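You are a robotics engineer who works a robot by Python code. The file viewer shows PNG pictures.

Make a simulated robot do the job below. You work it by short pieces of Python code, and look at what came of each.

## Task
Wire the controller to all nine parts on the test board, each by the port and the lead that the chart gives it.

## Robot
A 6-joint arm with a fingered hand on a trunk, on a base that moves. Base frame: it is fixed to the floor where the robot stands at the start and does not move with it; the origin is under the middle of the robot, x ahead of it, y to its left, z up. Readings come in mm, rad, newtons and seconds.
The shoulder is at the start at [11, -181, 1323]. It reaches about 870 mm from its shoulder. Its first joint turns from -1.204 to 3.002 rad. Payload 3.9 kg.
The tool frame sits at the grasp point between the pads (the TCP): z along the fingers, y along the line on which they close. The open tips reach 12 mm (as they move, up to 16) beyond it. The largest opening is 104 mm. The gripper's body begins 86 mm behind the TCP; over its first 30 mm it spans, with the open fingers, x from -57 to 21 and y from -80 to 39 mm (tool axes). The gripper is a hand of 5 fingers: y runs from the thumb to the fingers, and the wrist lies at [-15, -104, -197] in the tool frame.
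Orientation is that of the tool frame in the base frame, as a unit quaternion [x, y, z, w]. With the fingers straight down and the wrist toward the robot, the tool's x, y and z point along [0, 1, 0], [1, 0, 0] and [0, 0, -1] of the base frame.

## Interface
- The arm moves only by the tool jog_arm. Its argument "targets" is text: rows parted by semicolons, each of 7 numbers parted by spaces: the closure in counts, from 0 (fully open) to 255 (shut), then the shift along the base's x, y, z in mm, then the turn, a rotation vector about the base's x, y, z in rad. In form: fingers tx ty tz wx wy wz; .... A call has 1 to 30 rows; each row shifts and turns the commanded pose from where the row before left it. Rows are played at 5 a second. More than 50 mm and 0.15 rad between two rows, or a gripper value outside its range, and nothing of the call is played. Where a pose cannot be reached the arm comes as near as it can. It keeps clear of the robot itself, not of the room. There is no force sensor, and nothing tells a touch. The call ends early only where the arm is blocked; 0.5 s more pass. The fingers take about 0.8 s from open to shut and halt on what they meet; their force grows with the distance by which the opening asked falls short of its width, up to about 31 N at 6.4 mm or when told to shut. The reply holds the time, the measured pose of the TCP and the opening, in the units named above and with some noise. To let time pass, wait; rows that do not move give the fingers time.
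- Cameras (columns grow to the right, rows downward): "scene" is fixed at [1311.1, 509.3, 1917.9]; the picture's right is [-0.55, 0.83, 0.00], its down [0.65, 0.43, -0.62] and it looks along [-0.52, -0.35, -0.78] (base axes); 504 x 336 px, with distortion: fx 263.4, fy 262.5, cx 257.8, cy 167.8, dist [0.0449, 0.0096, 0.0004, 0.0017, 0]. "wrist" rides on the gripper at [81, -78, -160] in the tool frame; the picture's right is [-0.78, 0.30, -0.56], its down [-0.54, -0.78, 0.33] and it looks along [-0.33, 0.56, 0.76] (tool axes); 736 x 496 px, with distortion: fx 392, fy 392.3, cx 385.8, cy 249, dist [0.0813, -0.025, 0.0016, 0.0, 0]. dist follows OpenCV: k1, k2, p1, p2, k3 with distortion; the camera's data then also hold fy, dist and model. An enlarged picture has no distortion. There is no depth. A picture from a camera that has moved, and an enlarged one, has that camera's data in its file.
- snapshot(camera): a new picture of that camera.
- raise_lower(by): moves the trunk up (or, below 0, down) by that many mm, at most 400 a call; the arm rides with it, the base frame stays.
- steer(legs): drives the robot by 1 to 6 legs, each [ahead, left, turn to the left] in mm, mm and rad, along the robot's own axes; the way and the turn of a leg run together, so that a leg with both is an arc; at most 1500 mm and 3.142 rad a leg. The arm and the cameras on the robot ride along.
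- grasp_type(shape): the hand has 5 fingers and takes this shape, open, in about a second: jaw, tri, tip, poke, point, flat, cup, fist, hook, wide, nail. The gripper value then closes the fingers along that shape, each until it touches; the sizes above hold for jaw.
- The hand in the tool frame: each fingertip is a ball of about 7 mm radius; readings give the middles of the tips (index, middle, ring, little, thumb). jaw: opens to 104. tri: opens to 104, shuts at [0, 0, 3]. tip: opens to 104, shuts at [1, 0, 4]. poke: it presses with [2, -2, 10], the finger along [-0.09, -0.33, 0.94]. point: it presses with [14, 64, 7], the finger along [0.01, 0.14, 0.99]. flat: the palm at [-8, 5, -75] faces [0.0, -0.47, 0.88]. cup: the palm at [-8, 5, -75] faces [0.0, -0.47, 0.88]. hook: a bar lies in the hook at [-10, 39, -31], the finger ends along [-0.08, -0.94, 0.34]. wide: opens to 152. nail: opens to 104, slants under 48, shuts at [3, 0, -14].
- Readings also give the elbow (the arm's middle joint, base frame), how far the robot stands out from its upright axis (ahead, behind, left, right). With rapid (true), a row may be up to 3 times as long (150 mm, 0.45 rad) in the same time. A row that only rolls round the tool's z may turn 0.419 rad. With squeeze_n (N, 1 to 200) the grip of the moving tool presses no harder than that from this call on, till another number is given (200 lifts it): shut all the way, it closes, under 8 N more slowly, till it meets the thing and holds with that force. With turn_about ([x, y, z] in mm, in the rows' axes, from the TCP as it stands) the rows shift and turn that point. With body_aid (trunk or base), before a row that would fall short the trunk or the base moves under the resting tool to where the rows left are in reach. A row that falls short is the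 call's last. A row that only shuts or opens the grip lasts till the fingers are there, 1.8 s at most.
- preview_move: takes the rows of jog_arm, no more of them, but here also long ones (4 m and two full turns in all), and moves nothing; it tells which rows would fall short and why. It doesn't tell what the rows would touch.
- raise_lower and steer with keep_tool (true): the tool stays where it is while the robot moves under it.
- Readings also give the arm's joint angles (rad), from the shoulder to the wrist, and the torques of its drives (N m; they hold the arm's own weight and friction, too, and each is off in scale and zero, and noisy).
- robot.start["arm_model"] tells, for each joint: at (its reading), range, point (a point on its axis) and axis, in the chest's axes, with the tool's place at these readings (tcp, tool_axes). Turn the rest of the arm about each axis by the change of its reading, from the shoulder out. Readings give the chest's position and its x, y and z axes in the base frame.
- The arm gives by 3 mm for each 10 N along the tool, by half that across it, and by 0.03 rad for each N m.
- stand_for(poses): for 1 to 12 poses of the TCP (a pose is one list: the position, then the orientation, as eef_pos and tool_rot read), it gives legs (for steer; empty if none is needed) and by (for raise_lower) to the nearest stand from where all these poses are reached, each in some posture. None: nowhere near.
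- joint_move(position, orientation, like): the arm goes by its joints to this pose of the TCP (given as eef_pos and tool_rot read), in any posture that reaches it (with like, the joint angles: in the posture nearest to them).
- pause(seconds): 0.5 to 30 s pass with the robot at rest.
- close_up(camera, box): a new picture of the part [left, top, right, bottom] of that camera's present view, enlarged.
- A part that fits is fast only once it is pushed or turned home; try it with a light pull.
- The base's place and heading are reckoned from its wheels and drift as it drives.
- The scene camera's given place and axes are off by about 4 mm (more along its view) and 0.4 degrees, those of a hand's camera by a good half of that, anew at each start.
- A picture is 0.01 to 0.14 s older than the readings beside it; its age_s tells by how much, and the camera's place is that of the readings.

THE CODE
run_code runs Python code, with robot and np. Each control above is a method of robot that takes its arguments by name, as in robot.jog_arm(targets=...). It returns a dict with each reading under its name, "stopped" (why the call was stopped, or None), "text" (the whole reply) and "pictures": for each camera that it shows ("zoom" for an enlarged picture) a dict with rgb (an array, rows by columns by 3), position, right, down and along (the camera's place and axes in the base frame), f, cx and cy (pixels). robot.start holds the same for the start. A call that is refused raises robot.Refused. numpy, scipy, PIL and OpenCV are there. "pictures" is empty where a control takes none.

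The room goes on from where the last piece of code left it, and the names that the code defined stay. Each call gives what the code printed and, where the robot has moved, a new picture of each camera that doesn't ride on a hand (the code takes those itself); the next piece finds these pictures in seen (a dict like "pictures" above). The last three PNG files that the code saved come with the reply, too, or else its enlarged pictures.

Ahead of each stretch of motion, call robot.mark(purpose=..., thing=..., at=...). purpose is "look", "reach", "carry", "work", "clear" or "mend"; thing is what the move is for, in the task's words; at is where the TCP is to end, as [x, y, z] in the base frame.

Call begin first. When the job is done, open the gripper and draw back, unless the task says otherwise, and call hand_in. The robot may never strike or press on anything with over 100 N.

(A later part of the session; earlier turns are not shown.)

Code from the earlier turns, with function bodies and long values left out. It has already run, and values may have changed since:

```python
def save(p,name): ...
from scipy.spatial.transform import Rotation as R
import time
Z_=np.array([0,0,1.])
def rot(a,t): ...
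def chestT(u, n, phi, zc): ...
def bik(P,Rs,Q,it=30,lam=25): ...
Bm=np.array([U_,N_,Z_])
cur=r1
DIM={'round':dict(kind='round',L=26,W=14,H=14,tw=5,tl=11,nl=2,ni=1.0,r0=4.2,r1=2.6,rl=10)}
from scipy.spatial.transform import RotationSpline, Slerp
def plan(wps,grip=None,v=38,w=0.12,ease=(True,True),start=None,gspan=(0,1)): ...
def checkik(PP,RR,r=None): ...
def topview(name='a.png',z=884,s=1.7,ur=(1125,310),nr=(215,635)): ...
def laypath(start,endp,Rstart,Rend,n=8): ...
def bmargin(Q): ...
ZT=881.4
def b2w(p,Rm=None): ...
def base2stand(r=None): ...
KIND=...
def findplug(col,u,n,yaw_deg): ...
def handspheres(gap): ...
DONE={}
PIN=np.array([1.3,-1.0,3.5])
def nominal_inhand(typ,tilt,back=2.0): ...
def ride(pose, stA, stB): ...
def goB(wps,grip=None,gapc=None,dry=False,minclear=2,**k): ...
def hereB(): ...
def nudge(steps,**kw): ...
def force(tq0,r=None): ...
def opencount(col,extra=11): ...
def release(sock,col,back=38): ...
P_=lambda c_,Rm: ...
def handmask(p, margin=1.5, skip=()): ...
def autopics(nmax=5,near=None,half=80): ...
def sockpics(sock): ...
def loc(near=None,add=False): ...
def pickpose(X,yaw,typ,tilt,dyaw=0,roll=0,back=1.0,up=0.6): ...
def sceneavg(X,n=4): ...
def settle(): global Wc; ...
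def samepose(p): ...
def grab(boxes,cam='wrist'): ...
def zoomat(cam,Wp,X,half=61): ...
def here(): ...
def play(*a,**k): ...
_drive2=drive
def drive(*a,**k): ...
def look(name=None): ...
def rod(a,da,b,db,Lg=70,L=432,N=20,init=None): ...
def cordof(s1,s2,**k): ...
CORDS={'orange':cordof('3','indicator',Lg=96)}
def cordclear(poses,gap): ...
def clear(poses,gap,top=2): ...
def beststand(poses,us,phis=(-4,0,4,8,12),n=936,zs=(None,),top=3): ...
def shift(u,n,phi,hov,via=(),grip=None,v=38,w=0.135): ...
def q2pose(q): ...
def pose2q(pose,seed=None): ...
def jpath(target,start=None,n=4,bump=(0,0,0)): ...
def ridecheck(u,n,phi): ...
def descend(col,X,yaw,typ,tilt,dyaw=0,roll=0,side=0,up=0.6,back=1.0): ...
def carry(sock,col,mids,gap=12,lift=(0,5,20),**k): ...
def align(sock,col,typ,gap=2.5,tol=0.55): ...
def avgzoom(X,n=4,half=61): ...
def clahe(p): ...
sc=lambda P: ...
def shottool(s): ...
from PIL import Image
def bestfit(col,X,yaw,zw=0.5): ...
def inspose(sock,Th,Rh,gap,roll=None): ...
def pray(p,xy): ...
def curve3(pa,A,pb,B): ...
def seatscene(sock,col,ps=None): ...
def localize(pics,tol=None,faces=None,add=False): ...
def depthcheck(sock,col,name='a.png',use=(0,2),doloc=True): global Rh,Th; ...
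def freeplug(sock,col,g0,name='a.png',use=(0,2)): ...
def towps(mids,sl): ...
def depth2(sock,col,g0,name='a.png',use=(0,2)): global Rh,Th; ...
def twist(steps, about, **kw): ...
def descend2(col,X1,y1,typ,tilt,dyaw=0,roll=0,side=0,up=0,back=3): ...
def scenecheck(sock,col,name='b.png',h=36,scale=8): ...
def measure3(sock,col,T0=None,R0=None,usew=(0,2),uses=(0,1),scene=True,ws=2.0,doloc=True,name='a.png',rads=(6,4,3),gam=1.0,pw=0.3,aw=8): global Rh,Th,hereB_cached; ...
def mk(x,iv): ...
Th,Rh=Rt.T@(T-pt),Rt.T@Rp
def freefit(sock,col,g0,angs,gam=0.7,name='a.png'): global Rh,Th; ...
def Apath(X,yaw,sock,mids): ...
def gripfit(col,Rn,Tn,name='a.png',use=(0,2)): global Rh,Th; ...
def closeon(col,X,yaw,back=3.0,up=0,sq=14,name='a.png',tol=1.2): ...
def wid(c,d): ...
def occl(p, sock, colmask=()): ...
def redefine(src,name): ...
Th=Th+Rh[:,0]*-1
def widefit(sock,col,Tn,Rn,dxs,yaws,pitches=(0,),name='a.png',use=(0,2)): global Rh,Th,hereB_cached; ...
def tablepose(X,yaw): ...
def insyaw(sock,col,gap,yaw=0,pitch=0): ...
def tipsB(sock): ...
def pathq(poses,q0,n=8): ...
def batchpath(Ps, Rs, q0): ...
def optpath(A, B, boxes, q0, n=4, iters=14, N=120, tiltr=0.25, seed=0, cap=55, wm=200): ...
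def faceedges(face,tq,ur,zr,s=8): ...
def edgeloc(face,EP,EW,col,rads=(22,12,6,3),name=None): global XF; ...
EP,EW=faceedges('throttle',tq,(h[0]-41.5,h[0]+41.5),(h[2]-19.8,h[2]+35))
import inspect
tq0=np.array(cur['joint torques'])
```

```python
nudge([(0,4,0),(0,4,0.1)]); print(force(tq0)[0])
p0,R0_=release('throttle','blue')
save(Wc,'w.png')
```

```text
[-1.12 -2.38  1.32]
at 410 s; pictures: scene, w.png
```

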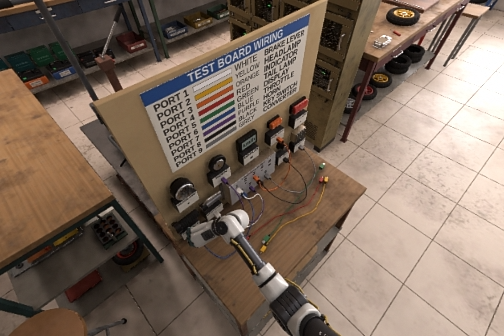

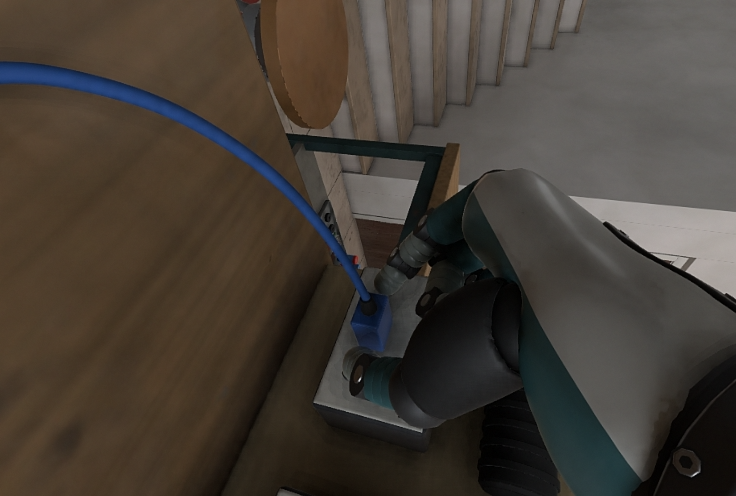

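```python
print(base2stand(), hereB(), list(CORDS), DONE)
topview('t.png')
```

```text
(np.float64(1206.9590625574574), np.float64(949.1111436523742), np.float64(-0.0445485688016094), 1322.6) (array([1041.96,  280.47,  946.26]), array([[ 0.  ,  1.  ,  0.04],
       [ 0.67,  0.02, -0.74],
       [-0.74,  0.03, -0.67]])) ['orange', 'white', 'purple', 'grey', 'black'] {'3': 'orange', 'indicator': 'orange', 'brake': 'white', '1': 'white', '7': 'purple', 'horn': 'purple', '9': 'grey', 'converter': 'grey', 'key': 'black', '8': 'black', '6': 'blue', 'throttle': 'blue'}
at 410 s; pictures: t.png
```

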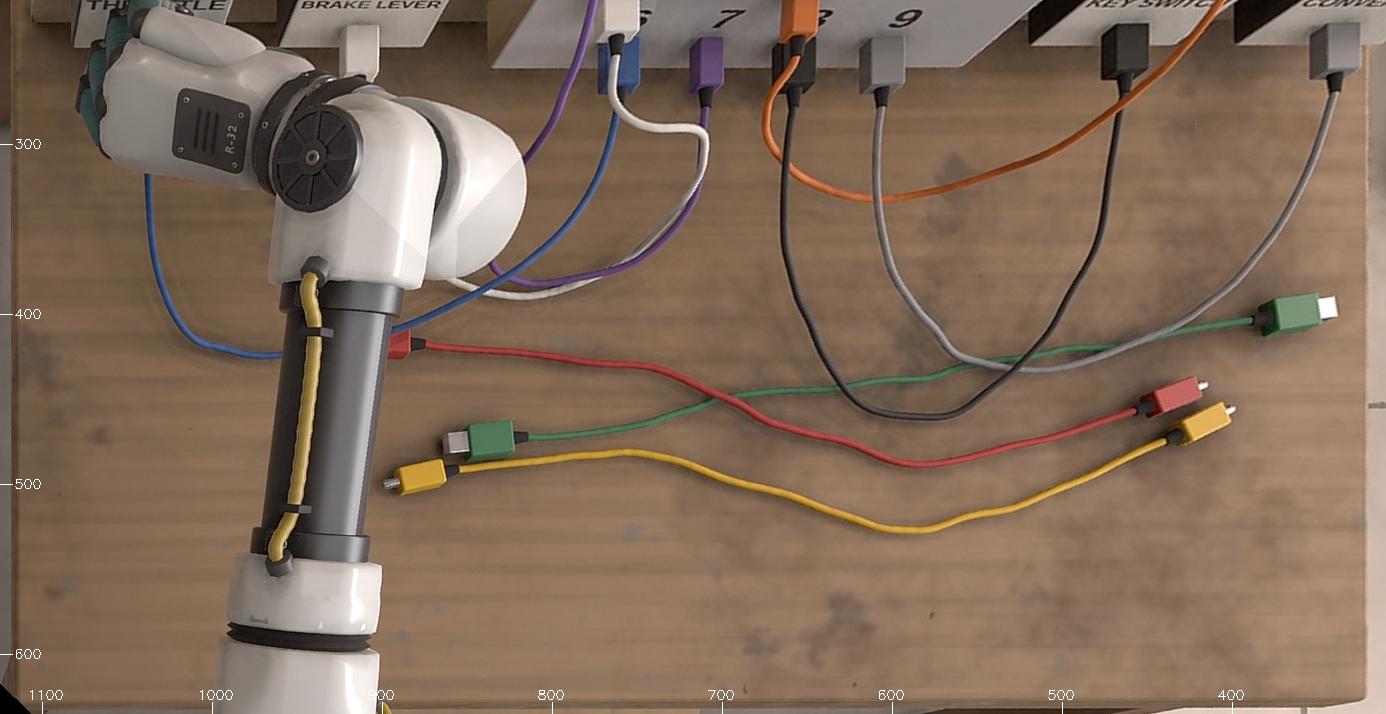

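```python
Xy,yy,c1=findplug('yellow',878,494,10); Xg,yg,c2=findplug('green',838,476,0)
Image.fromarray(np.hstack([c1,c2])).save('a.png')
CORDS['blue']=cordof('6','throttle')
print(PIN, DIM)
def plugclear(pose,gap,X,yaw,col):
    nm,P,r_=handspheres(gap); Q=(P@pose[1].T+pose[0]-X)@rot(Z_,yaw); D=DIM[KIND[col]]
    out=[]
    for lo,hi in (([-13,-D['W']/2,-7],[13,D['W']/2,7]),([13,-D['tw']/2,-3.5],[13+D['tl'],D['tw']/2,3.5]),([-23,-4,-4],[-13,4,4])):
        d=np.linalg.norm(np.maximum(np.maximum(np.array(lo)-Q,Q-np.array(hi)),0),axis=1)-r_; i=d.argmin(); out.append((nm[i],round(float(d[i]),1)))
    return out
for tilt in (36,40):
    pk=pickpose(Xy,yy,'A',tilt,back=3,up=0); print(tilt,plugclear(pk,DIM['round']['W']+11,Xg,yg,'green'),clear([pk],30))
    T_,R_=nominal_inhand('A',tilt,3); ip=inspose('headlamp',T_,R_,0); print(clear([ip],16),clear([ip],30))
    print(beststand([pk,(pk[0]+[0,0,60],pk[1]),inspose('headlamp',T_,R_,40),ip],[1100,1150,1207,1250,1300,1350],phis=(-8,-2.5,4),n=949,top=8))
```

```text
yellow [878.22 495.26] yaw 12.4 rms 0.14
green [838.62 474.44] yaw 6.7 rms 0.53
[ 1.3 -1.   3.5] {'round': {'kind': 'round', 'L': 26, 'W': 13.9, 'H': 13.9, 'tw': 5.3, 'tl': 9.0, 'nl': 1.9, 'ni': 1.3, 'r0': 4.2, 'r1': 2.75, 'rl': 10, 'b': 1.5}, 'flat': {'kind': 'rect', 'L': 26, 'W': 18.9, 'H': 14.0, 'tw': 14.0, 'tl': 9.0, 'nl': 2.0, 'ni': 0.85, 'r0': 4.2, 'r1': 2.75, 'rl': 10, 'b': 1.5, 'th': 4.55}, 'thick': {'kind': 'rect', 'L': 26, 'W': 18.9, 'H': 14.0, 'tw': 12.3, 'tl': 13.0, 'nl': 2.0, 'ni': 1.1, 'r0': 4.2, 'r1': 2.75, 'rl': 10, 'b': 1.5, 'th': 7.4}, 'flatk': {'kind': 'rect', 'L': 25.87, 'W': 18.77, 'H': 13.87, 'tw': 14.0, 'tl': 9.0, 'nl': 2.0, 'ni': 0.85, 'r0': 4.17, 'r1': 2.75, 'rl': 10, 'b': 1.5, 'th': 4.55}}
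36 [('ring', 1.7), ('idx', 4.2), ('ring', 5.8)] [('table', 'idx', 11.4), ('rel6', 'lit', 127.6)]
[('headlamp', 'idx', 8.0), ('headlamp^', 'idx', 17.2)] [('headlamp', 'idx', 8.0), ('headlamp^', 'idx', 17.2)]
[(1300, 4, 1322, 0.24, 46), (1250, 4, 1322, 0.12, 55), (1300, -2, 1322, 0.12, 49), (1350, 4, 1322, 0.37, 28), (1350, -2, 1322, 0.24, 10), (1300, -8, 1322, 0.02, 43), (1207, 4, 1322, 0.01, 59), (1250, -2, 1322, -0.0, 64)]
40 [('ring', -1.7), ('idx', 3.3), ('lit', 1.9)] [('table', 'idx', 10.8), ('rel6', 'ring', 127.4)]
[('headlamp', 'idx', 8.0), ('headlamp^', 'idx', 19.1)] [('headlamp', 'idx', 8.0), ('headlamp^', 'idx', 19.1)]
[(1300, 4, 1322, 0.23, 42), (1300, -2, 1322, 0.1, 40), (1250, 4, 1322, 0.1, 55), (1300, -8, 1322, 0.0, 30), (1350, 4, 1322, 0.35, 0), (1207, 4, 1322, -0.01, 60), (1250, -2, 1322, -0.02, 59), (1250, -8, 1322, -0.12, 57)]
at 410 s; pictures: a.png
```

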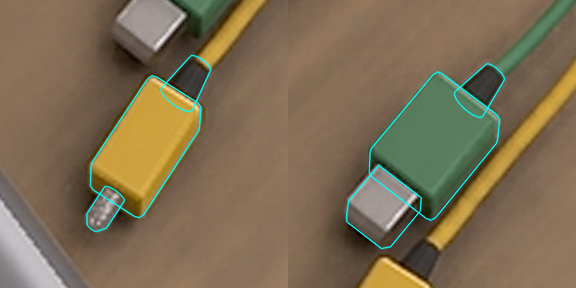

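```python
tilt=34
pk=pickpose(Xy,yy,'A',tilt,back=3,up=0); print(plugclear(pk,DIM['round']['W']+11,Xg,yg,'green'))
T_,R_=nominal_inhand('A',tilt,3); ip=inspose('headlamp',T_,R_,0); print(clear([ip],16))
for n in (930,949,980,1010):
    print(n,beststand([pk,(pk[0]+[0,0,60],pk[1]),inspose('headlamp',T_,R_,40),ip],[1207,1240,1270,1300,1330,1360],phis=(-2.5,2,6,10,14,18),n=n,top=5))
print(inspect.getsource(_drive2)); print(cur['joint angles']); print(robot.start['arm_model'])
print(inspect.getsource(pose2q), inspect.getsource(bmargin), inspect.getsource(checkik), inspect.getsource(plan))
```

```text
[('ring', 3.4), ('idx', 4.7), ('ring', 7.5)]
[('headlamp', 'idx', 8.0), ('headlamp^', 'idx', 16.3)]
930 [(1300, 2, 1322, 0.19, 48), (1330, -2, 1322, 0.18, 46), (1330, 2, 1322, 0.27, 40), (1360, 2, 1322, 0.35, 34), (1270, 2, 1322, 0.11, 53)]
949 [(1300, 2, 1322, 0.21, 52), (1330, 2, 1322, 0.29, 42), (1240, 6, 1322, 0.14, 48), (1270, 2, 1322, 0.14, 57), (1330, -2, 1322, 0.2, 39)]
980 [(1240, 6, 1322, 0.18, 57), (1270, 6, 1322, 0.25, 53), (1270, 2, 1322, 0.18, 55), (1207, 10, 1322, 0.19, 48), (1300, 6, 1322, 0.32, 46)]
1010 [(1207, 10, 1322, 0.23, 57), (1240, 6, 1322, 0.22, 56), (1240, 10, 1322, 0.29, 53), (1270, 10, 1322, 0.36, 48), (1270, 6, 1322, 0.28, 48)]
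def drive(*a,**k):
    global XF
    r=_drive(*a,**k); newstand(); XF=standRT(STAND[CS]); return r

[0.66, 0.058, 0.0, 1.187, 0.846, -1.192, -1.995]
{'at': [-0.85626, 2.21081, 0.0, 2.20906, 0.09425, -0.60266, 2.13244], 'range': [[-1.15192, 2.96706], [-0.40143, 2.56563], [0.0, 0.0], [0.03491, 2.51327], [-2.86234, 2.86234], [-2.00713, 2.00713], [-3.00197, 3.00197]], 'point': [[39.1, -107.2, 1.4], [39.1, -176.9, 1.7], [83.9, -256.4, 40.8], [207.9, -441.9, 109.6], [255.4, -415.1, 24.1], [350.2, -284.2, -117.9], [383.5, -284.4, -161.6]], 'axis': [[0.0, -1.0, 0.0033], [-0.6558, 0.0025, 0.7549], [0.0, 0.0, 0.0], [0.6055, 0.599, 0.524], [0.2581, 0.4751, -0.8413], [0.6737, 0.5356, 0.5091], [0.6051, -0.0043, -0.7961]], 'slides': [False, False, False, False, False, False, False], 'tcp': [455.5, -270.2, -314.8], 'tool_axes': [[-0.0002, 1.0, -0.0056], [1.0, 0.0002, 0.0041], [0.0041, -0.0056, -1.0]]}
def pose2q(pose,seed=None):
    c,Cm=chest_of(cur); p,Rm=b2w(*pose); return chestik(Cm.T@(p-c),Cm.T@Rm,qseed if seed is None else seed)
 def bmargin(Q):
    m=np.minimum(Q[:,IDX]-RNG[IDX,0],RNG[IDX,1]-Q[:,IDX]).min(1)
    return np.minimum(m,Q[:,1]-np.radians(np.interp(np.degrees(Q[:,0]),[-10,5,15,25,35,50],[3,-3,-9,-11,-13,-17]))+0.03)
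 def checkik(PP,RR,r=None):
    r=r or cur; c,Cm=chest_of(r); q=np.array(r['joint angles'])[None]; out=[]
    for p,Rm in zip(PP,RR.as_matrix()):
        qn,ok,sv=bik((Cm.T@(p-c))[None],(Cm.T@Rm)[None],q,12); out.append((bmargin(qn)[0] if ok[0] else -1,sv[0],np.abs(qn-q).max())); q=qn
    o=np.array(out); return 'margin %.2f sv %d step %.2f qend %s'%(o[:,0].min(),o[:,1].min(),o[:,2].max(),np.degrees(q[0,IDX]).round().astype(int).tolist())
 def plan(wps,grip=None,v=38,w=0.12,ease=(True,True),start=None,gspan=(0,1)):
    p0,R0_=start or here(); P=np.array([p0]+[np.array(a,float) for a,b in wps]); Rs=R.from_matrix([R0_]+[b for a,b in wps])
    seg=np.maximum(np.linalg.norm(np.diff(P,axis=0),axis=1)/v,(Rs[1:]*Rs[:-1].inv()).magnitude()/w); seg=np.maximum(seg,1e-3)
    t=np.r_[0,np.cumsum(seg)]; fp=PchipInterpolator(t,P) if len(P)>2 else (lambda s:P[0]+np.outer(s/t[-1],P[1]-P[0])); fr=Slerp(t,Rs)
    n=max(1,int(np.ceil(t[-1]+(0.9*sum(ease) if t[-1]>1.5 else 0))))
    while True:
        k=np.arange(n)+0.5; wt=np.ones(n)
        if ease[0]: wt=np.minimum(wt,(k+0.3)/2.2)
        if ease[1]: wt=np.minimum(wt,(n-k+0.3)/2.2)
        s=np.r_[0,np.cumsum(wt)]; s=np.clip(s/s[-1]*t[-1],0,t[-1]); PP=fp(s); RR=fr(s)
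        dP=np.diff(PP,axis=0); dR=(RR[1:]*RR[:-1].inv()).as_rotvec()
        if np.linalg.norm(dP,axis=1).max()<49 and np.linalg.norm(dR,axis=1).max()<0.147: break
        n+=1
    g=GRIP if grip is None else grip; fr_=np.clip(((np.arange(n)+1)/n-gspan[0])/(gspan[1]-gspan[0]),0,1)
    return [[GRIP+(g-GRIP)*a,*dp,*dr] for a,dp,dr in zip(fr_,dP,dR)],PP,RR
at 410 s; pictures: none, as the robot has not moved
```

```python
stA=base2stand(); stB=(1242,985,np.radians(6.5),stA[3])
print(beststand([pk,(pk[0]+[0,0,60],pk[1]),inspose('headlamp',T_,R_,40),ip],[stB[0]],phis=(6.5,),n=stB[1]))
H=(pk[0]+[0,0,85],pk[1]); Hr=ride(H,stA,stB); print(Hr[0])
p0,R0_=hereB()
w1=(p0+[0,8,24],R0_); w2=(p0+[-3,40,62],R0_)
wps=[w1,w2]+jpath(Hr,start=w2,n=4,bump=(0,10,45))
print([w[0].round() for w in wps])
goB(wps,opencount('yellow'),dry=True,gapc=30)
Image.new('RGB',(4,4)).save('z.png')
```

```text
[(1242, 6, 1322, 0.2, 57)]
[764.68 521.36 975.52]
[array([1042.,  288.,  970.]), array([1039.,  320., 1008.]), array([ 970.,  378., 1032.]), array([ 902.,  431., 1037.]), array([ 833.,  478., 1016.]), array([765., 521., 976.])]
21 rows margin 0.33 sv 52 step 0.17 qend [5, 61, 88, 98, -61, -5] [('plugthrottle', 'idx', 3.2), ('relthrottle', 'idx', 8.8)]
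every row is in reach
at 410 s; pictures: scene
```

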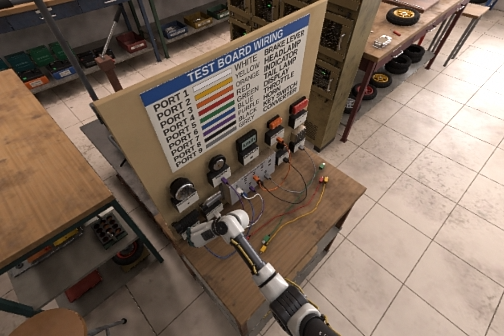

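```python
print(beststand([pk,(pk[0]+[0,0,60],pk[1])],[stA[0]],phis=(np.degrees(stA[2]),),n=stA[1]))
print(beststand([inspose('headlamp',T_,R_,40),ip],[stA[0]],phis=(np.degrees(stA[2]),),n=stA[1]))
for z in (1322,1290,1260,1360):
    print(beststand([inspose('headlamp',T_,R_,40),ip],[stA[0]],phis=(np.degrees(stA[2]),),n=stA[1],zs=(z,)))
Hh=(pk[0]+[0,0,19],pk[1]); H=(pk[0]+[0,0,70],pk[1])
wps=[w1,w2]+jpath(H,start=w2,n=4,bump=(0,10,45))+[Hh]
print([w[0].round() for w in wps])
goB(wps,opencount('yellow'),dry=True,gapc=30)
Image.new('RGB',(4,4)).save('z.png')
```

```text
[(1206, -3, 1322, 0.76, 75)]
[(1206, -3, 1322, -0.09, 90)]
[(1206, -3, 1322, -0.09, 90)]
[(1206, -3, 1290, -0.07, 91)]
[(1206, -3, 1260, -0.06, 90)]
[(1206, -3, 1360, -0.1, 88)]
[array([1042.,  288.,  970.]), array([1039.,  320., 1008.]), array([ 997.,  371., 1028.]), array([ 956.,  417., 1029.]), array([ 914.,  457., 1004.]), array([873., 493., 961.]), array([873., 493., 910.])]
21 rows margin 0.33 sv 74 step 0.16 qend [12, 38, 88, 77, -71, -8] [('plugthrottle', 'idx', 3.2), ('relthrottle', 'idx', 8.9)]
every row is in reach
at 410 s; pictures: scene
```

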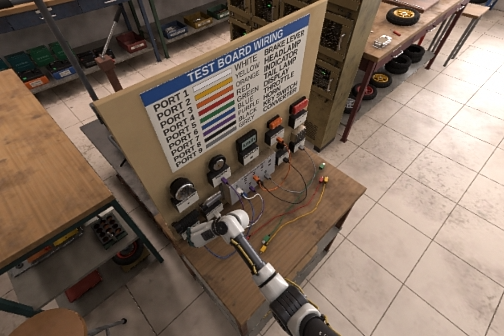

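```python
goB([w1,w2],ease=(True,False),gapc=30,minclear=-8)  if False else None
robot.mark(purpose='reach',thing='yellow lead',at=b2w(pk[0]).tolist())
goB(wps,opencount('yellow'),gapc=30,minclear=-8,gspan=(0.4,0.9))
loc(); Xy,yy=bestfit('yellow',Xy,yy,zw=2)
c=seatscene('throttle','blue'); c2=seatscene('6','blue'); Image.fromarray(np.hstack([c,c2])).save('c.png'); save(Wc,'w.png')
```

```text
21 rows margin 0.33 sv 74 step 0.16 qend [12, 38, 88, 77, -71, -8] [('plugthrottle', 'idx', 3.2), ('relthrottle', 'idx', 8.9)]
  err [ 1.7   0.2  -0.53] [ 0.58 -3.59  0.26] gap 24.3 t 414.7
localize failed
  plug [877.81 492.64 887.4 ] yaw 12.5 rms 0.18
  tips in plug frame [ -0.18 -19.    18.61] [-1.67 22.41 19.7 ]
  scene seat throttle blue gap -0.1 score 38
  scene seat 6 blue gap 0.0 score 34
at 415 s; pictures: scene, b.png, c.png, w.png
```

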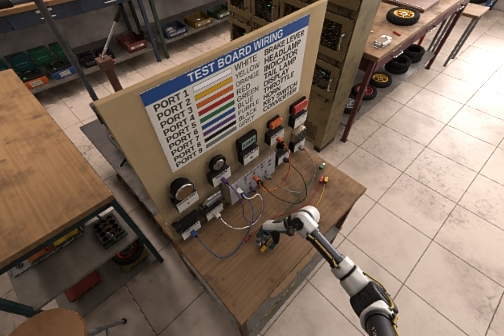

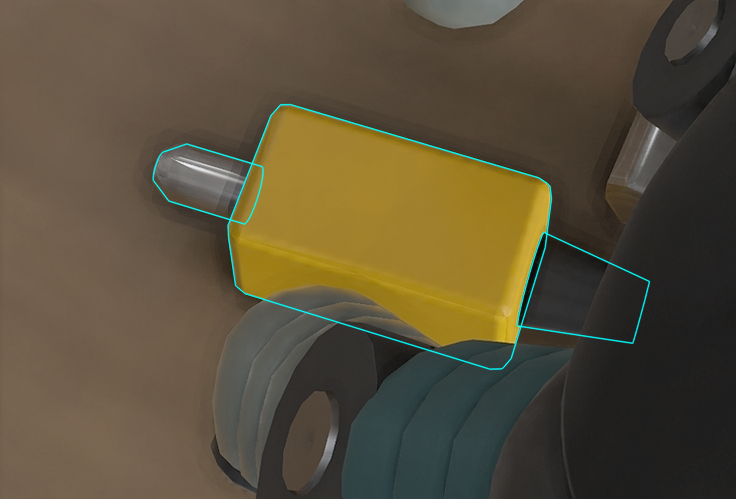

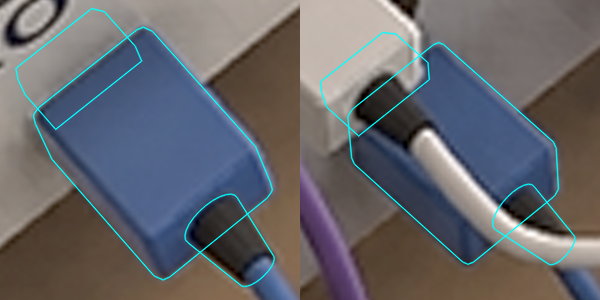

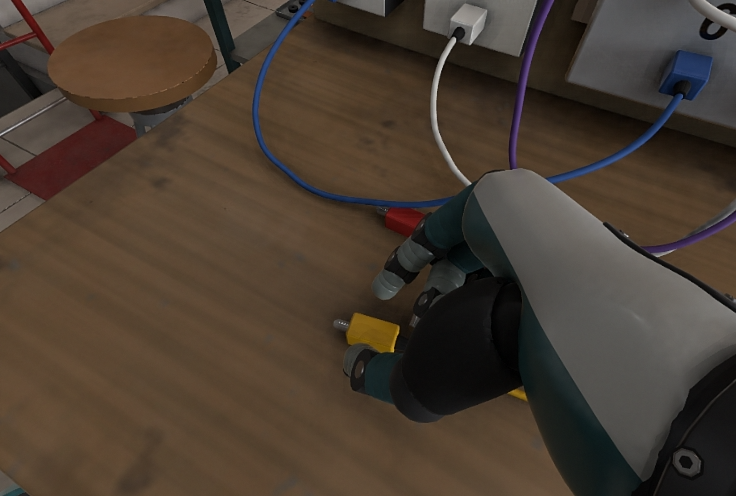

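```python
Xy,yy=descend2('yellow',Xy,yy,'A',34,side=0,up=0,back=3)
save(Wc,'w.png')
```

```text
2 rows margin 0.76 sv 75 step 0.04 qend [13, 36, 83, 76, -71, -11] [('table', 'idx', 10.7), ('rel6', 'lit', 124.7)]
  err [ 0.53 -2.22  0.62] [-2.02 -2.76 -3.52] gap 24.3 t 415.5
  plug [878.02 491.33 886.58] yaw 12.5 rms 0.23
  tips in plug frame [ -2.72 -22.27   0.66] [-4.21 19.13  1.66]
at 416 s; pictures: scene, b.png, w.png
```

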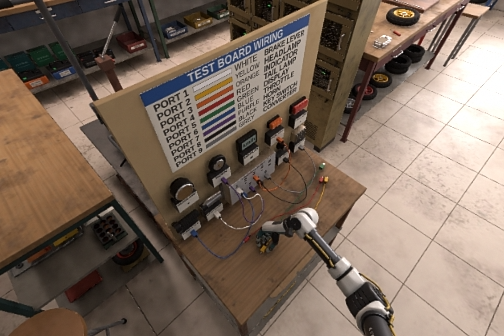

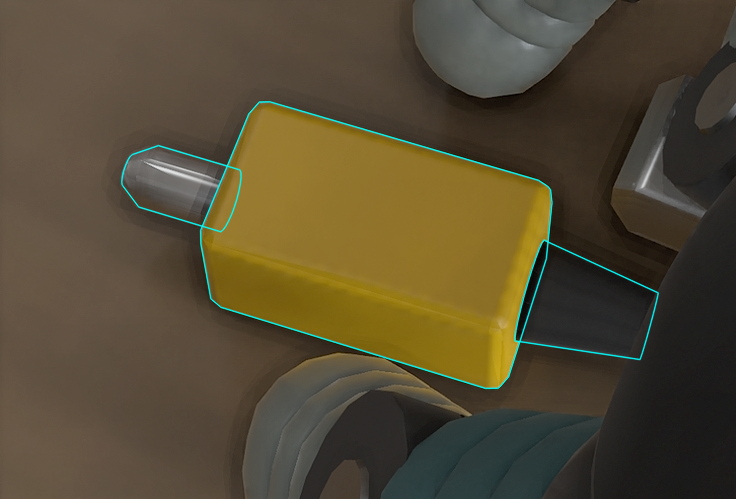

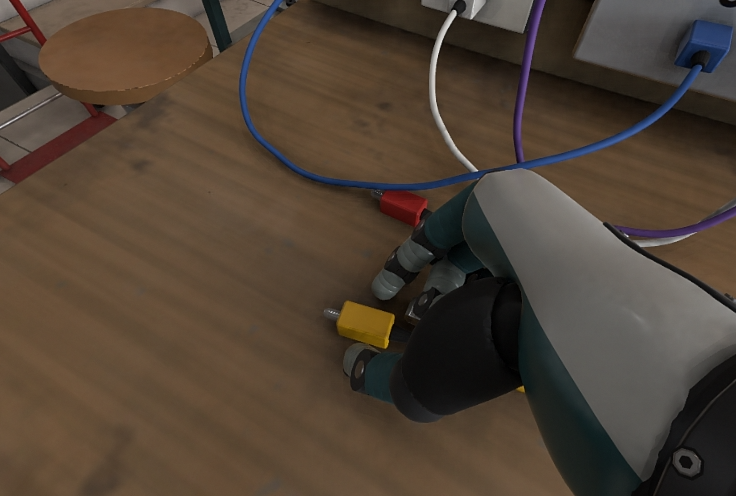

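```python
closeon('yellow',Xy,yy,back=3,up=0.3,sq=14,name='a.png')
Ty_=Th.copy(); print(Rh)
```

```text
[0.4, 12.2, 4.4] [0.6, -14.4, 4.2] 4.2
  in hand [ 3.8  -0.38  7.54] dev deg [0.41 0.23 0.28] rms 0.34 score 0.73 tips [ -4.67 -12.54   0.81] [-4.43 14.06  0.81]
[[ 0.83  0.    0.56]
 [-0.01 -1.    0.01]
 [ 0.56 -0.01 -0.83]]
at 418 s; pictures: scene, a.png
```

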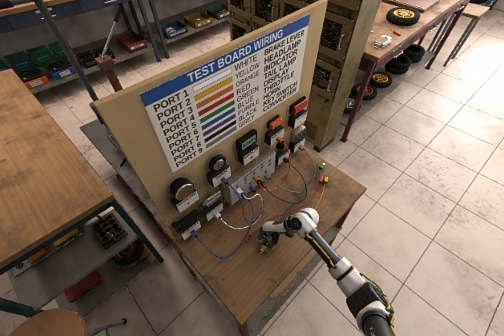

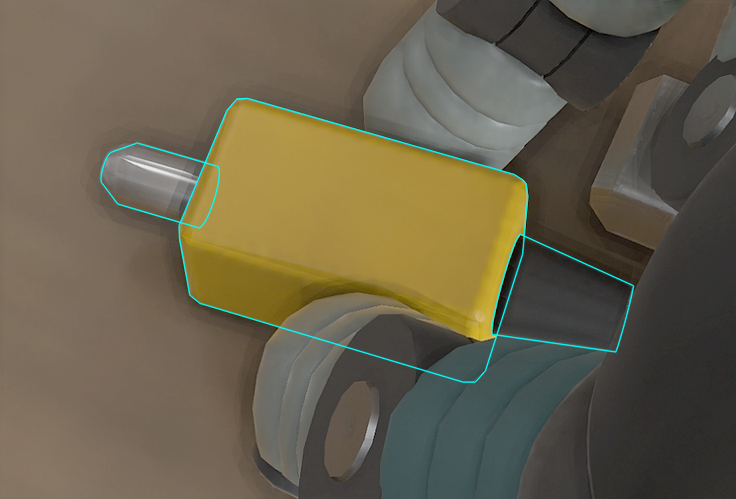

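```python
stA=base2stand(); stB=(1242,990,np.radians(6.5),stA[3])
p0,R0_=hereB(); ip=inspose('headlamp',Th,Rh,9+12); sl=Slerp([0,1],R.from_matrix([R0_,ip[1]]))
for P2p in ((1060,575,1115),(1050,550,1115)):
  for fr in (0.1,0.25,0.4,0.6):
    P2=(np.array(P2p,float),sl(fr).as_matrix()); P1=ride(P2,stA,stB)
    mid=(np.array([1030,430,1130.]),sl(max(fr,0.8)).as_matrix())
    print(P2p,fr,P1[0].round(),beststand([P2,mid,ip,inspose('headlamp',Th,Rh,-5)],[stB[0]],phis=(6.5,),n=stB[1]),beststand([(p0,R0_),P1],[stA[0]],phis=(np.degrees(stA[2]),),n=stA[1]))
```

```text
(1060, 575, 1115) 0.1 [ 962.  568. 1115.] [(1242, 6, 1323, -1.0, 21)] [(1206, -3, 1323, -1.0, 19)]
(1060, 575, 1115) 0.25 [ 962.  568. 1115.] [(1242, 6, 1323, -1.0, 13)] [(1206, -3, 1323, -1.0, 3)]
(1060, 575, 1115) 0.4 [ 962.  568. 1115.] [(1242, 6, 1323, -0.11, 23)] [(1206, -3, 1323, -0.11, 23)]
(1060, 575, 1115) 0.6 [ 962.  568. 1115.] [(1242, 6, 1323, -0.16, 46)] [(1206, -3, 1323, -0.16, 39)]
(1050, 550, 1115) 0.1 [ 948.  545. 1115.] [(1242, 6, 1323, -1.0, 4)] [(1206, -3, 1323, -1.0, 18)]
(1050, 550, 1115) 0.25 [ 948.  545. 1115.] [(1242, 6, 1323, 0.02, 4)] [(1206, -3, 1323, 0.02, 4)]
(1050, 550, 1115) 0.4 [ 948.  545. 1115.] [(1242, 6, 1323, -0.03, 27)] [(1206, -3, 1323, -0.03, 27)]
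(1050, 550, 1115) 0.6 [ 948.  545. 1115.] [(1242, 6, 1323, -0.0, 49)] [(1206, -3, 1323, -0.0, 43)]
at 418 s; pictures: none, as the robot has not moved
```

```python
def dragsim(path,Rp,L=440,slack=25):
    Rp=np.array(Rp,float)
    for a,b in zip(path[:-1],path[1:]):
        for s in np.linspace(0,1,20):
            x=a+(b-a)*s; h=x[2]-ZT-4; reach=np.sqrt(max(L**2-h**2,0))-slack*h/240; d=x[:2]-Rp; dist=np.linalg.norm(d)
            if dist>reach: Rp=Rp+d/dist*(dist-reach)
    return Rp
def rear(pose): return pose[0]+pose[1]@(Th-Rh[:,0]*30)
res=[]
rng=np.random.default_rng(0)
def evalpath(poses,st,q0):
    c,Cm=chestT(*st); dense=[]
    for a,b in zip(poses[:-1],poses[1:]): dense+=laypath(a[0],b[0],a[1],b[1],4)[1:]
    q=np.array(q0)[None]; M=9; SV=999; TR=0
    for p,Rm in dense:
        qn,ok,sv=bik((Cm.T@(p-c))[None],(Cm.T@Rm)[None],q,10); M=min(M,bmargin(qn)[0] if ok[0] else -1); SV=min(SV,sv[0]); TR+=np.abs(qn-q).max(); q=qn
    return M,SV,TR,q[0]
t0=time.time()
for k in range(260):
    stB=(rng.uniform(1230,1340),rng.uniform(980,1060),np.radians(rng.uniform(2,14)),stA[3])
    P2=(np.array([rng.uniform(1060,1180),rng.uniform(540,620),rng.uniform(980,1100)]),sl(rng.uniform(0,0.6)).as_matrix()); P1=ride(P2,stA,stB)
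    mid=(np.array([rng.uniform(1020,1080),rng.uniform(400,470),1125.]),sl(rng.uniform(0.7,1)).as_matrix())
    a=evalpath([(p0,R0_),(p0+[0,5,25],R0_),P1],stA,cur['joint angles'])
    if a[0]<0.12 or a[1]<35: continue
    b=evalpath([P2,mid,ip,inspose('headlamp',Th,Rh,-5)],stB,a[3])
    if b[0]<0.12 or b[1]<35: continue
    Rf=dragsim([rear(x) for x in [(p0,R0_),P1,P2,mid,ip]],(432,480)); res.append((Rf[1],Rf[0],stB,P1,P2,mid,a,b))
    if time.time()-t0>100: break
res.sort(key=lambda r:-r[0]); print(len(res))
for r in res[:10]: print(round(r[1]),round(r[0]),np.round(r[2][:2]),round(np.degrees(r[2][2]),1),r[3][0].round(),r[4][0].round(),r[5][0].round(),np.round(r[6][:3],2),np.round(r[7][:3],2))
```

```text
44
748 529 [1312. 1020.] 6.3 [1000.  566. 1026.] [1167.  610. 1026.] [1041.  413. 1125.] [ 0.12 46.17  0.99] [ 0.14 46.63  2.36]
734 524 [1339. 1025.] 7.3 [946. 577. 983.] [1145.  613.  983.] [1079.  438. 1125.] [ 0.27 44.95  0.91] [ 0.24 42.98  2.56]
743 524 [1325.  981.] 4.3 [1013.  575.  996.] [1177.  586.  996.] [1045.  430. 1125.] [ 0.19 55.12  0.87] [ 0.15 48.37  2.36]
731 520 [1291.  997.] 7.1 [1001.  570. 1018.] [1151.  589. 1018.] [1038.  414. 1125.] [ 0.12 46.95  1.  ] [ 0.12 45.51  2.22]
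761 517 [1293. 1042.] 8.8 [1006.  526. 1030.] [1179.  587. 1030.] [1058.  450. 1125.] [ 0.16 53.82  1.25] [ 0.2  55.83  2.14]
730 517 [1337. 1009.] 3.0 [ 970.  558. 1025.] [1139.  597. 1025.] [1045.  431. 1125.] [ 0.16 43.13  1.08] [ 0.16 45.96  2.48]
730 517 [1293. 1014.] 5.0 [1018.  548. 1005.] [1159.  592. 1005.] [1028.  464. 1125.] [ 0.19 57.17  0.95] [ 0.17 52.53  2.35]
729 516 [1322. 1041.] 4.9 [ 892.  538. 1029.] [1063.  593. 1029.] [1072.  437. 1125.] [ 0.15 44.45  1.82] [ 0.22 51.21  1.96]
731 515 [1231. 1038.] 10.1 [1020.  537. 1050.] [1139.  595. 1050.] [1060.  400. 1125.] [ 0.13 49.4   1.1 ] [ 0.17 54.39  2.2 ]
757 514 [1307. 1058.] 13.1 [ 945.  519. 1044.] [1171.  573. 1044.] [1023.  437. 1125.] [ 0.28 51.23  1.03] [ 0.27 45.41  2.36]
at 418 s; pictures: none, as the robot has not moved
```

```python
res=[]; t0=time.time()
for k in range(500):
    stB=(rng.uniform(1230,1300),rng.uniform(975,1040),np.radians(rng.uniform(3,11)),stA[3])
    fr=rng.uniform(0.05,0.55); P2=(np.array([rng.uniform(1050,1130),rng.uniform(530,600),rng.uniform(1000,1090)]),sl(fr).as_matrix()); P1=ride(P2,stA,stB)
    fm=rng.uniform(0.7,1); mid=(np.array([rng.uniform(1020,1060),rng.uniform(400,470),rng.uniform(1095,1125.)]),sl(fm).as_matrix())
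    a=evalpath([(p0,R0_),(p0+[0,5,25],R0_),P1],stA,cur['joint angles'])
    if a[0]<0.13 or a[1]<42: continue
    b=evalpath([P2,mid,ip,inspose('headlamp',Th,Rh,-5)],stB,a[3])
    if b[0]<0.15 or b[1]<42: continue
    pts=[rear(x) for x in [(p0,R0_),P1,P2,mid,ip]]; Rf=dragsim(pts,(432,480)); Ln=np.linalg.norm(np.diff(pts,axis=0),axis=1).sum(); res.append((Rf[1],Rf[0],stB,P1,P2,mid,a,b,Ln,fr,fm))
    if time.time()-t0>100: break
res.sort(key=lambda r:-(r[0]-0.12*r[8])); print(len(res))
for r in res[:8]: print(round(r[1]),round(r[0]),np.round(r[2][:2]),round(np.degrees(r[2][2]),1),r[3][0].round(),r[4][0].round(),r[5][0].round(),np.round(r[6][:3],2),np.round(r[7][:3],2),np.round(r[8:],2))
```

```text
58
724 508 [1291. 1017.] 10.8 [ 943.  549. 1006.] [1127.  567. 1006.] [1059.  429. 1125.] [ 0.15 47.72  1.41] [ 0.18 50.49  1.88] [647.21   0.27   0.84]
724 508 [1264. 1040.] 8.8 [ 983.  539. 1038.] [1125.  594. 1038.] [1053.  447. 1114.] [ 0.18 49.59  1.01] [ 0.19 50.6   2.41] [647.43   0.08   0.71]
723 506 [1294. 1003.] 7.0 [ 964.  524. 1070.] [1125.  544. 1070.] [1033.  447. 1119.] [ 0.14 42.83  1.24] [ 0.15 44.5   2.23] [631.91   0.19   0.86]
721 504 [1277.  998.] 3.9 [1003.  542. 1053.] [1120.  571. 1053.] [1032.  451. 1107.] [ 0.16 49.88  0.95] [ 0.16 48.36  2.41] [619.14   0.06   0.74]
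725 501 [1253. 1018.] 11.0 [ 966.  511. 1084.] [1120.  536. 1084.] [1037.  430. 1105.] [ 0.19 47.1   1.13] [ 0.2  48.13  2.35] [611.64   0.1    0.83]
718 498 [1287. 1017.] 7.6 [ 923.  533. 1033.] [1082.  557. 1033.] [1048.  431. 1108.] [ 0.15 54.    1.89] [ 0.16 63.56  1.54] [600.13   0.53   0.85]
720 502 [1292. 1039.] 11.0 [ 932.  502. 1040.] [1129.  540. 1040.] [1038.  403. 1096.] [ 0.22 58.01  1.72] [ 0.32 64.99  1.48] [630.49   0.43   0.74]
716 495 [1261. 1035.] 6.1 [ 939.  526. 1020.] [1060.  577. 1020.] [1055.  412. 1113.] [ 0.2  50.7   1.33] [ 0.17 59.53  2.07] [574.83   0.29   0.75]
at 418 s; pictures: none, as the robot has not moved
```

```python
ps=robot.snapshot(camera='scene')['pictures']['scene']
def pix2b(px,z):
    d=np.array(ps['along'])+np.array(ps['right'])*(px[0]-ps['cx'])/ps['f']+np.array(ps['down'])*(px[1]-ps['cy'])/ps['f']; o=np.array(ps['position']); X=o+d*(z-o[2])/d[2]; return Bm@X
for nm,px,z in (('stool',(85,330),650),('stool top',(60,306),650),('bench corner',(118,212),880),('bench leg',(163,260),0),('table corner',(245,330),881)):
    print(nm,pix2b(px,z).round())
print([ (k,v) for k,v in cur.items() if 'stand' in k or 'out' in k])
Image.fromarray(ps['rgb']).resize((1008,672)).save('s.png')
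```

```text
stool [1580.  163.  650.]
stool top [1621.   -3.  650.]
bench corner [1219.  -75.  880.]
bench leg [1203. -190.    0.]
table corner [1120.  651.  881.]
[("joints allow a turn about the tool's z of", [1.92, -0.873]), ('stands out', [531.0, 314.0, 292.0, 518.0])]
at 418 s; pictures: s.png
```

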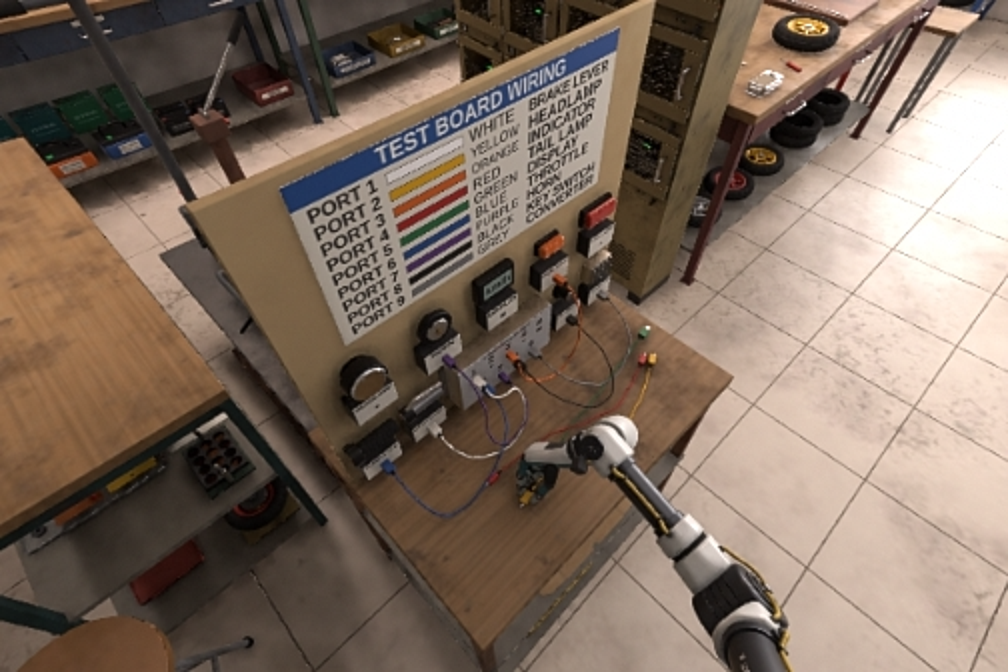

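```python
r_=res[5]; stB,P1,P2,mid=r_[2:6]
robot.mark(purpose='carry',thing='yellow lead to headlamp',at=b2w(inspose('headlamp',Th,Rh,0)[0]).tolist())
goB([(p0+[1,5,25],sl(0.03).as_matrix()),P1],gapc=11,v=34,w=0.125)
print(cur['fingertips'][0],cur['fingertips'][4])
ridecheck(stB[0],stB[1],np.degrees(stB[2]))
assert abs(cur['fingertips'][0][1]-cur['fingertips'][4][1])>23
r=drive(stB[0],stB[1],np.degrees(stB[2])); print(base2stand(),hereB()[0])
gripfit('yellow',Rh,Th,name='a.png'); topview('t.png')
```

```text
12 rows margin 0.16 sv 46 step 0.24 qend [-2, 9, 135, -4, -86, 64] [('table', 'idx', 17.0), ('rel6', 'lit', 126.2)]
  err [-2.27 -0.56  1.5 ] [ 3.25 -2.2   3.48] gap 8.9 t 420.5
[1.2, 10.3, 3.3] [0.8, -13.7, 2.0]
ride to [1079.49  556.42 1034.22] [('table', 'idx', 99.0), ('rel1', 'idx', 218.2)]
stand [1289.02 1018.92    0.13 1322.5 ] hand [1079.19  556.51 1034.23]
(np.float64(1293.6496316508824), np.float64(1019.6096478299032), np.float64(0.1285587125608849), 1322.5) [1082.17  555.78 1036.8 ]
  in hand [ 3.48 -0.93  6.87] dev deg [ 1.91 -2.21  0.98] rms 0.41 score 0.79 tips [ -4.08 -11.05   2.31] [-3.59 13.1   2.84]
at 423 s; pictures: scene, a.png, t.png
```

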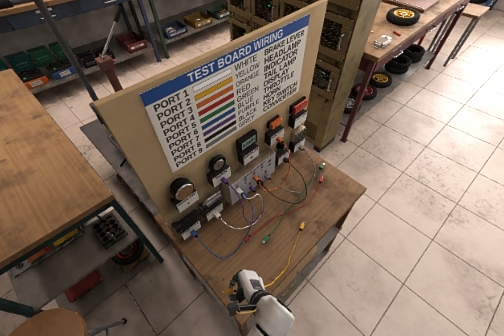

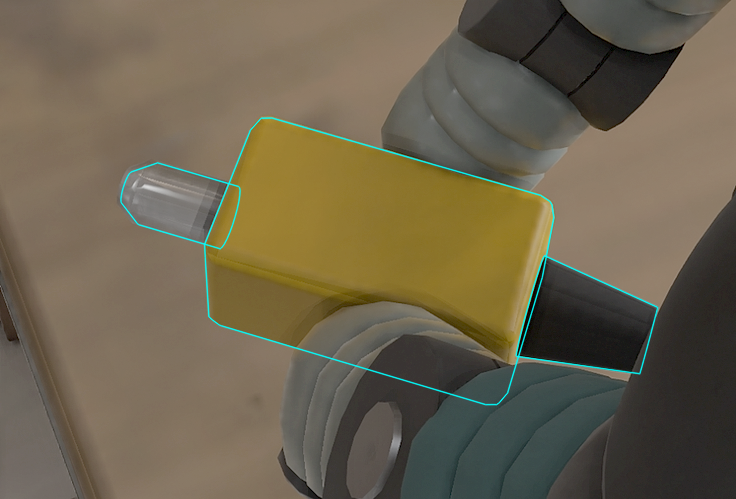

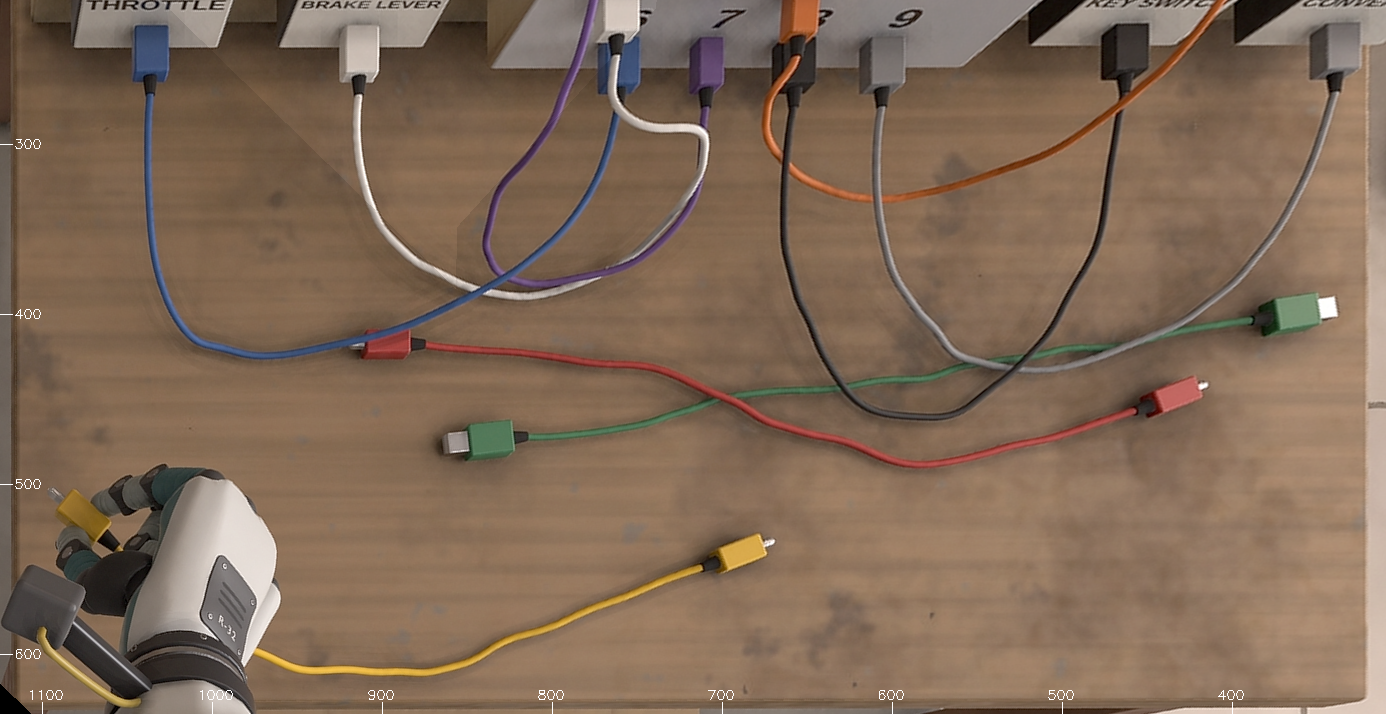

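```python
ip=inspose('headlamp',Th,Rh,9+14)
goB([mid,ip],gapc=11,v=34,w=0.125)
e,a=measure3('headlamp','yellow'); save(Wc,'w.png')
```

```text
11 rows margin 0.16 sv 52 step 0.20 qend [55, 2, 58, -42, -86, 100] [('headlamp', 'idx', 32.0), ('headlamp^', 'idx', 36.0)]
  err [ 0.78 -1.5  -1.45] [ 1.5   3.85 -1.38] gap 8.2 t 425.9
  loc n 19 med 0.18 max 12.0 shift [ 1.95  0.38 -1.45] d [ 0.   -0.   -0.22] [-0.55  0.74  0.02] ['headlamp']
  in hand [ 4.29 -0.56  7.56] axis [0.88 0.03 0.48] score 0.87 [(0.43, 141), (0.45, 5)] tips [ -4.44 -10.75   3.2 ] [-5.43 13.98  1.58]
  tip-hole (u,n,z) [ 1.31 11.4  -1.65] angles about (u,n,z) deg [-3.63 -2.21 -2.69]
at 426 s; pictures: scene, a.png, w.png
```

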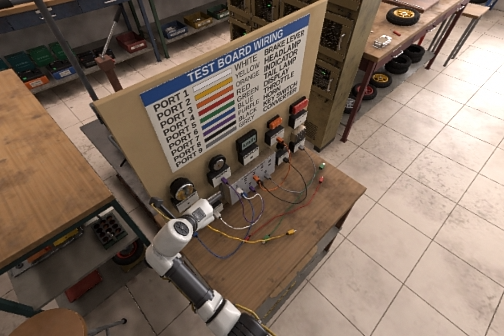

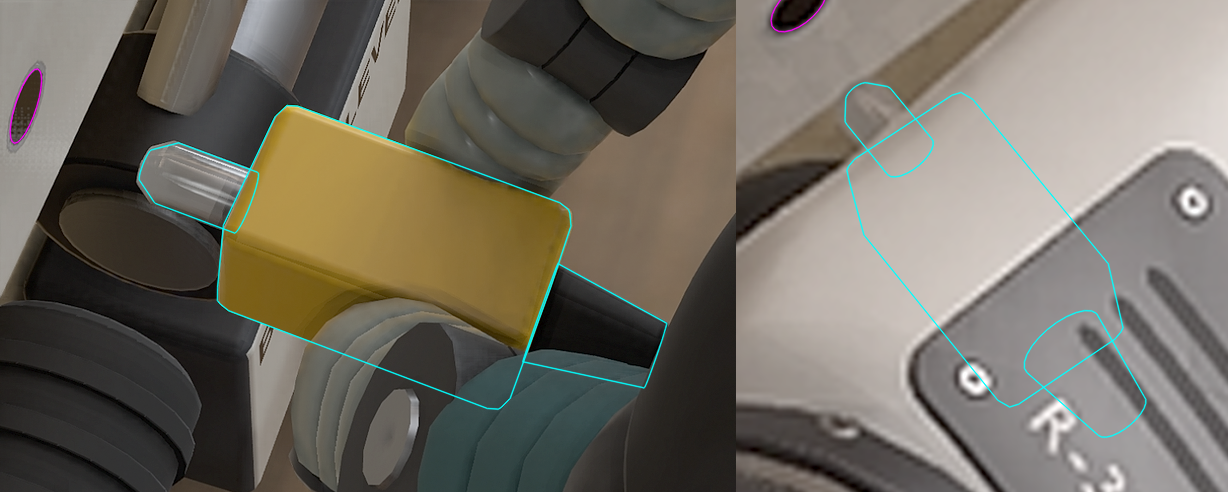

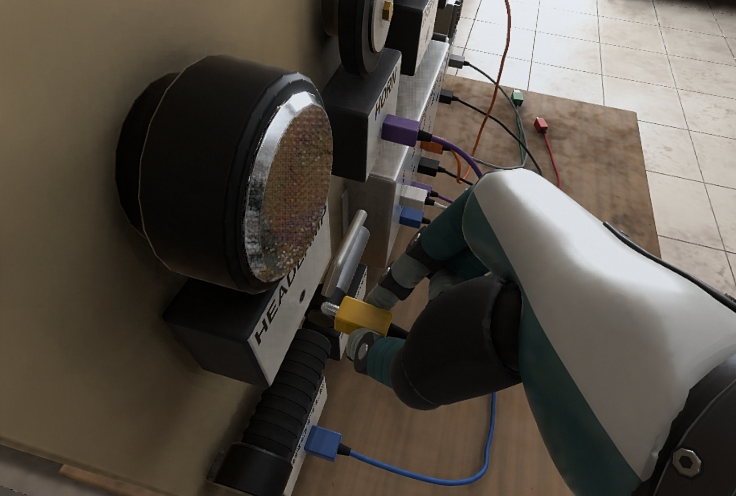

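```python
robot.mark(purpose='work',thing='yellow lead into headlamp',at=b2w(inspose('headlamp',Th,Rh,0)[0]).tolist())
print(clear([insyaw('headlamp','yellow',-9,-1.5)],11))
goB([insyaw('headlamp','yellow',2.5,-1.5)],gapc=11,v=7,w=0.04)
e,a=measure3('headlamp','yellow',scene=False)
```

```text
[('headlamp', 'idx', 9.6), ('headlamp^', 'idx', 13.8)]
4 rows margin 0.35 sv 76 step 0.04 qend [59, 1, 51, -44, -86, 99] [('headlamp', 'idx', 21.1), ('headlamp^', 'idx', 24.8)]
  err [-1.51 -1.   -0.19] [ 1.84 -1.56 -2.42] gap 6.9 t 427.4
  loc n 12 med 0.31 max 1.1 shift [0.41 1.55 0.2 ] d [ 0.22  0.72 -0.04] [ 0.48 -1.14  0.38] ['headlamp']
  in hand [ 3.96 -0.49  7.75] axis [0.88 0.01 0.48] score 0.81 [(0.45, 139)] tips [ -4.45 -10.65   3.26] [-4.95 14.13  2.25]
  tip-hole (u,n,z) [-0.47  3.35 -0.53] angles about (u,n,z) deg [ 0.08  1.23 -0.46]
at 427 s; pictures: scene, a.png
```

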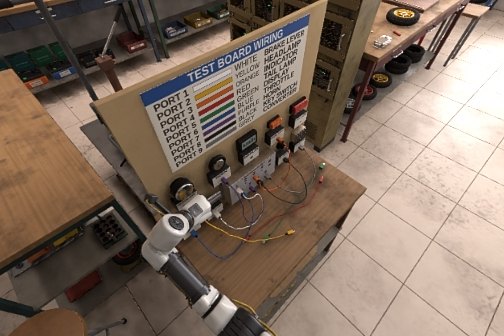

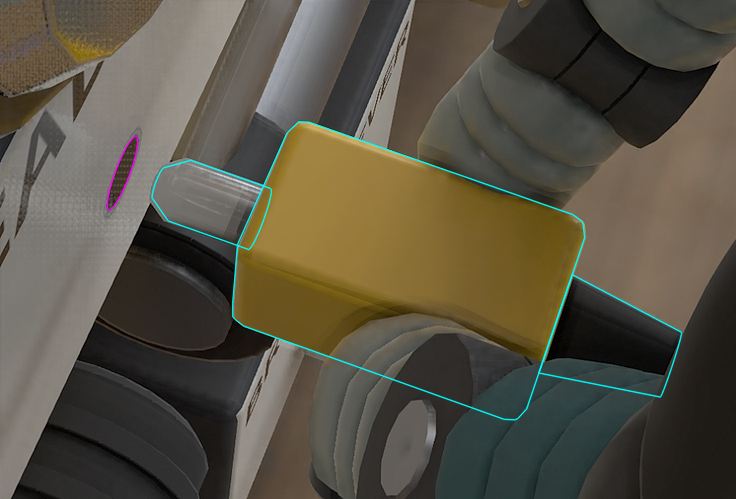

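```python
tq0=np.array(cur['joint torques'])
nudge([(0.25,-1.5,0.3),(0,-2,0),(0.1,-2,0)])
e,a=measure3('headlamp','yellow',scene=False); tipsB('headlamp')
```

```text
loc n 5 med 0.18 max 1.6 shift [ 0.07 -0.75 -0.38] d [ 0.2  -0.01 -0.41] [ 0.1  -0.76 -0.92] []
  in hand [ 3.64 -0.22  7.32] axis [0.86 0.04 0.51] score 0.78 [(0.4, 137)] tips [ -3.67 -10.55   2.83] [-5.09 14.2   1.92]
  tip-hole (u,n,z) [-0.41 -0.58 -0.71] angles about (u,n,z) deg [ 2.05  1.56 -2.69]
  tips rel. hole [array([-9.7, 25.4,  3.3]), array([15.1, 25.7,  1.8])] TCP [ 0.8 28.1  4.8] F [ 0.96 -1.49 -0.38]
at 429 s; pictures: scene, a.png
```

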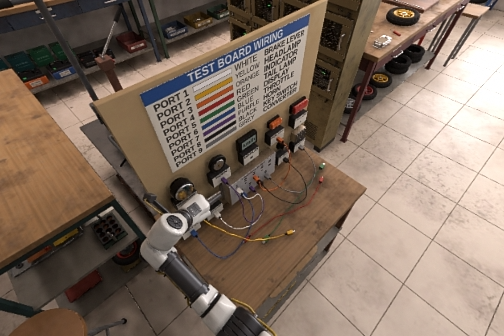

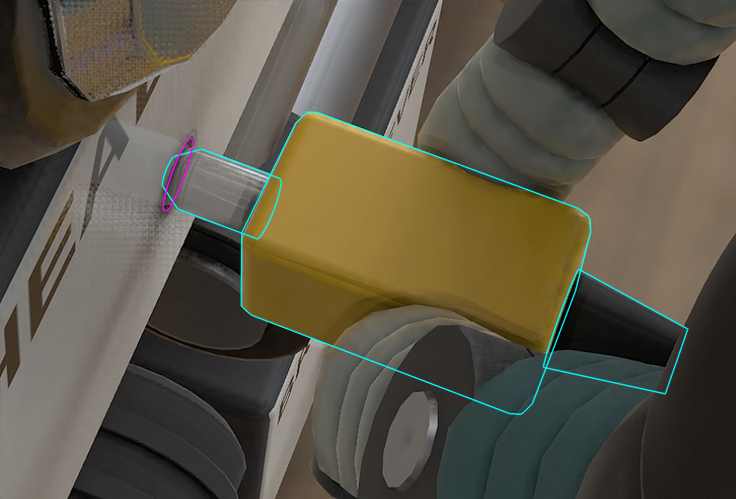

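```python
nudge([(0.15,-2,-0.25)]*3)
g=depth2('headlamp','yellow',5); tipsB('headlamp')
```

```text
loc n 6 med 0.56 max 2.4 shift [ 0.31 -0.65  0.03] d [ 0.37 -0.49 -0.37] [-0.51 -1.23 -0.08] []
  gap 5.79 off [-0.02 -0.07] lean deg [0.32 1.96 0.19] rms 0.41 score 0.80 tips [ -2.65 -10.01   2.44] [-4.58 13.33  2.32] F [ 1.34 -7.13 -1.22]
  tips rel. hole [array([-10. ,  21.4,   2.8]), array([13.3, 23.4,  1.9])] TCP [ 0.5 24.   4.3] F [ 1.34 -7.13 -1.22]
at 430 s; pictures: scene, a.png
```

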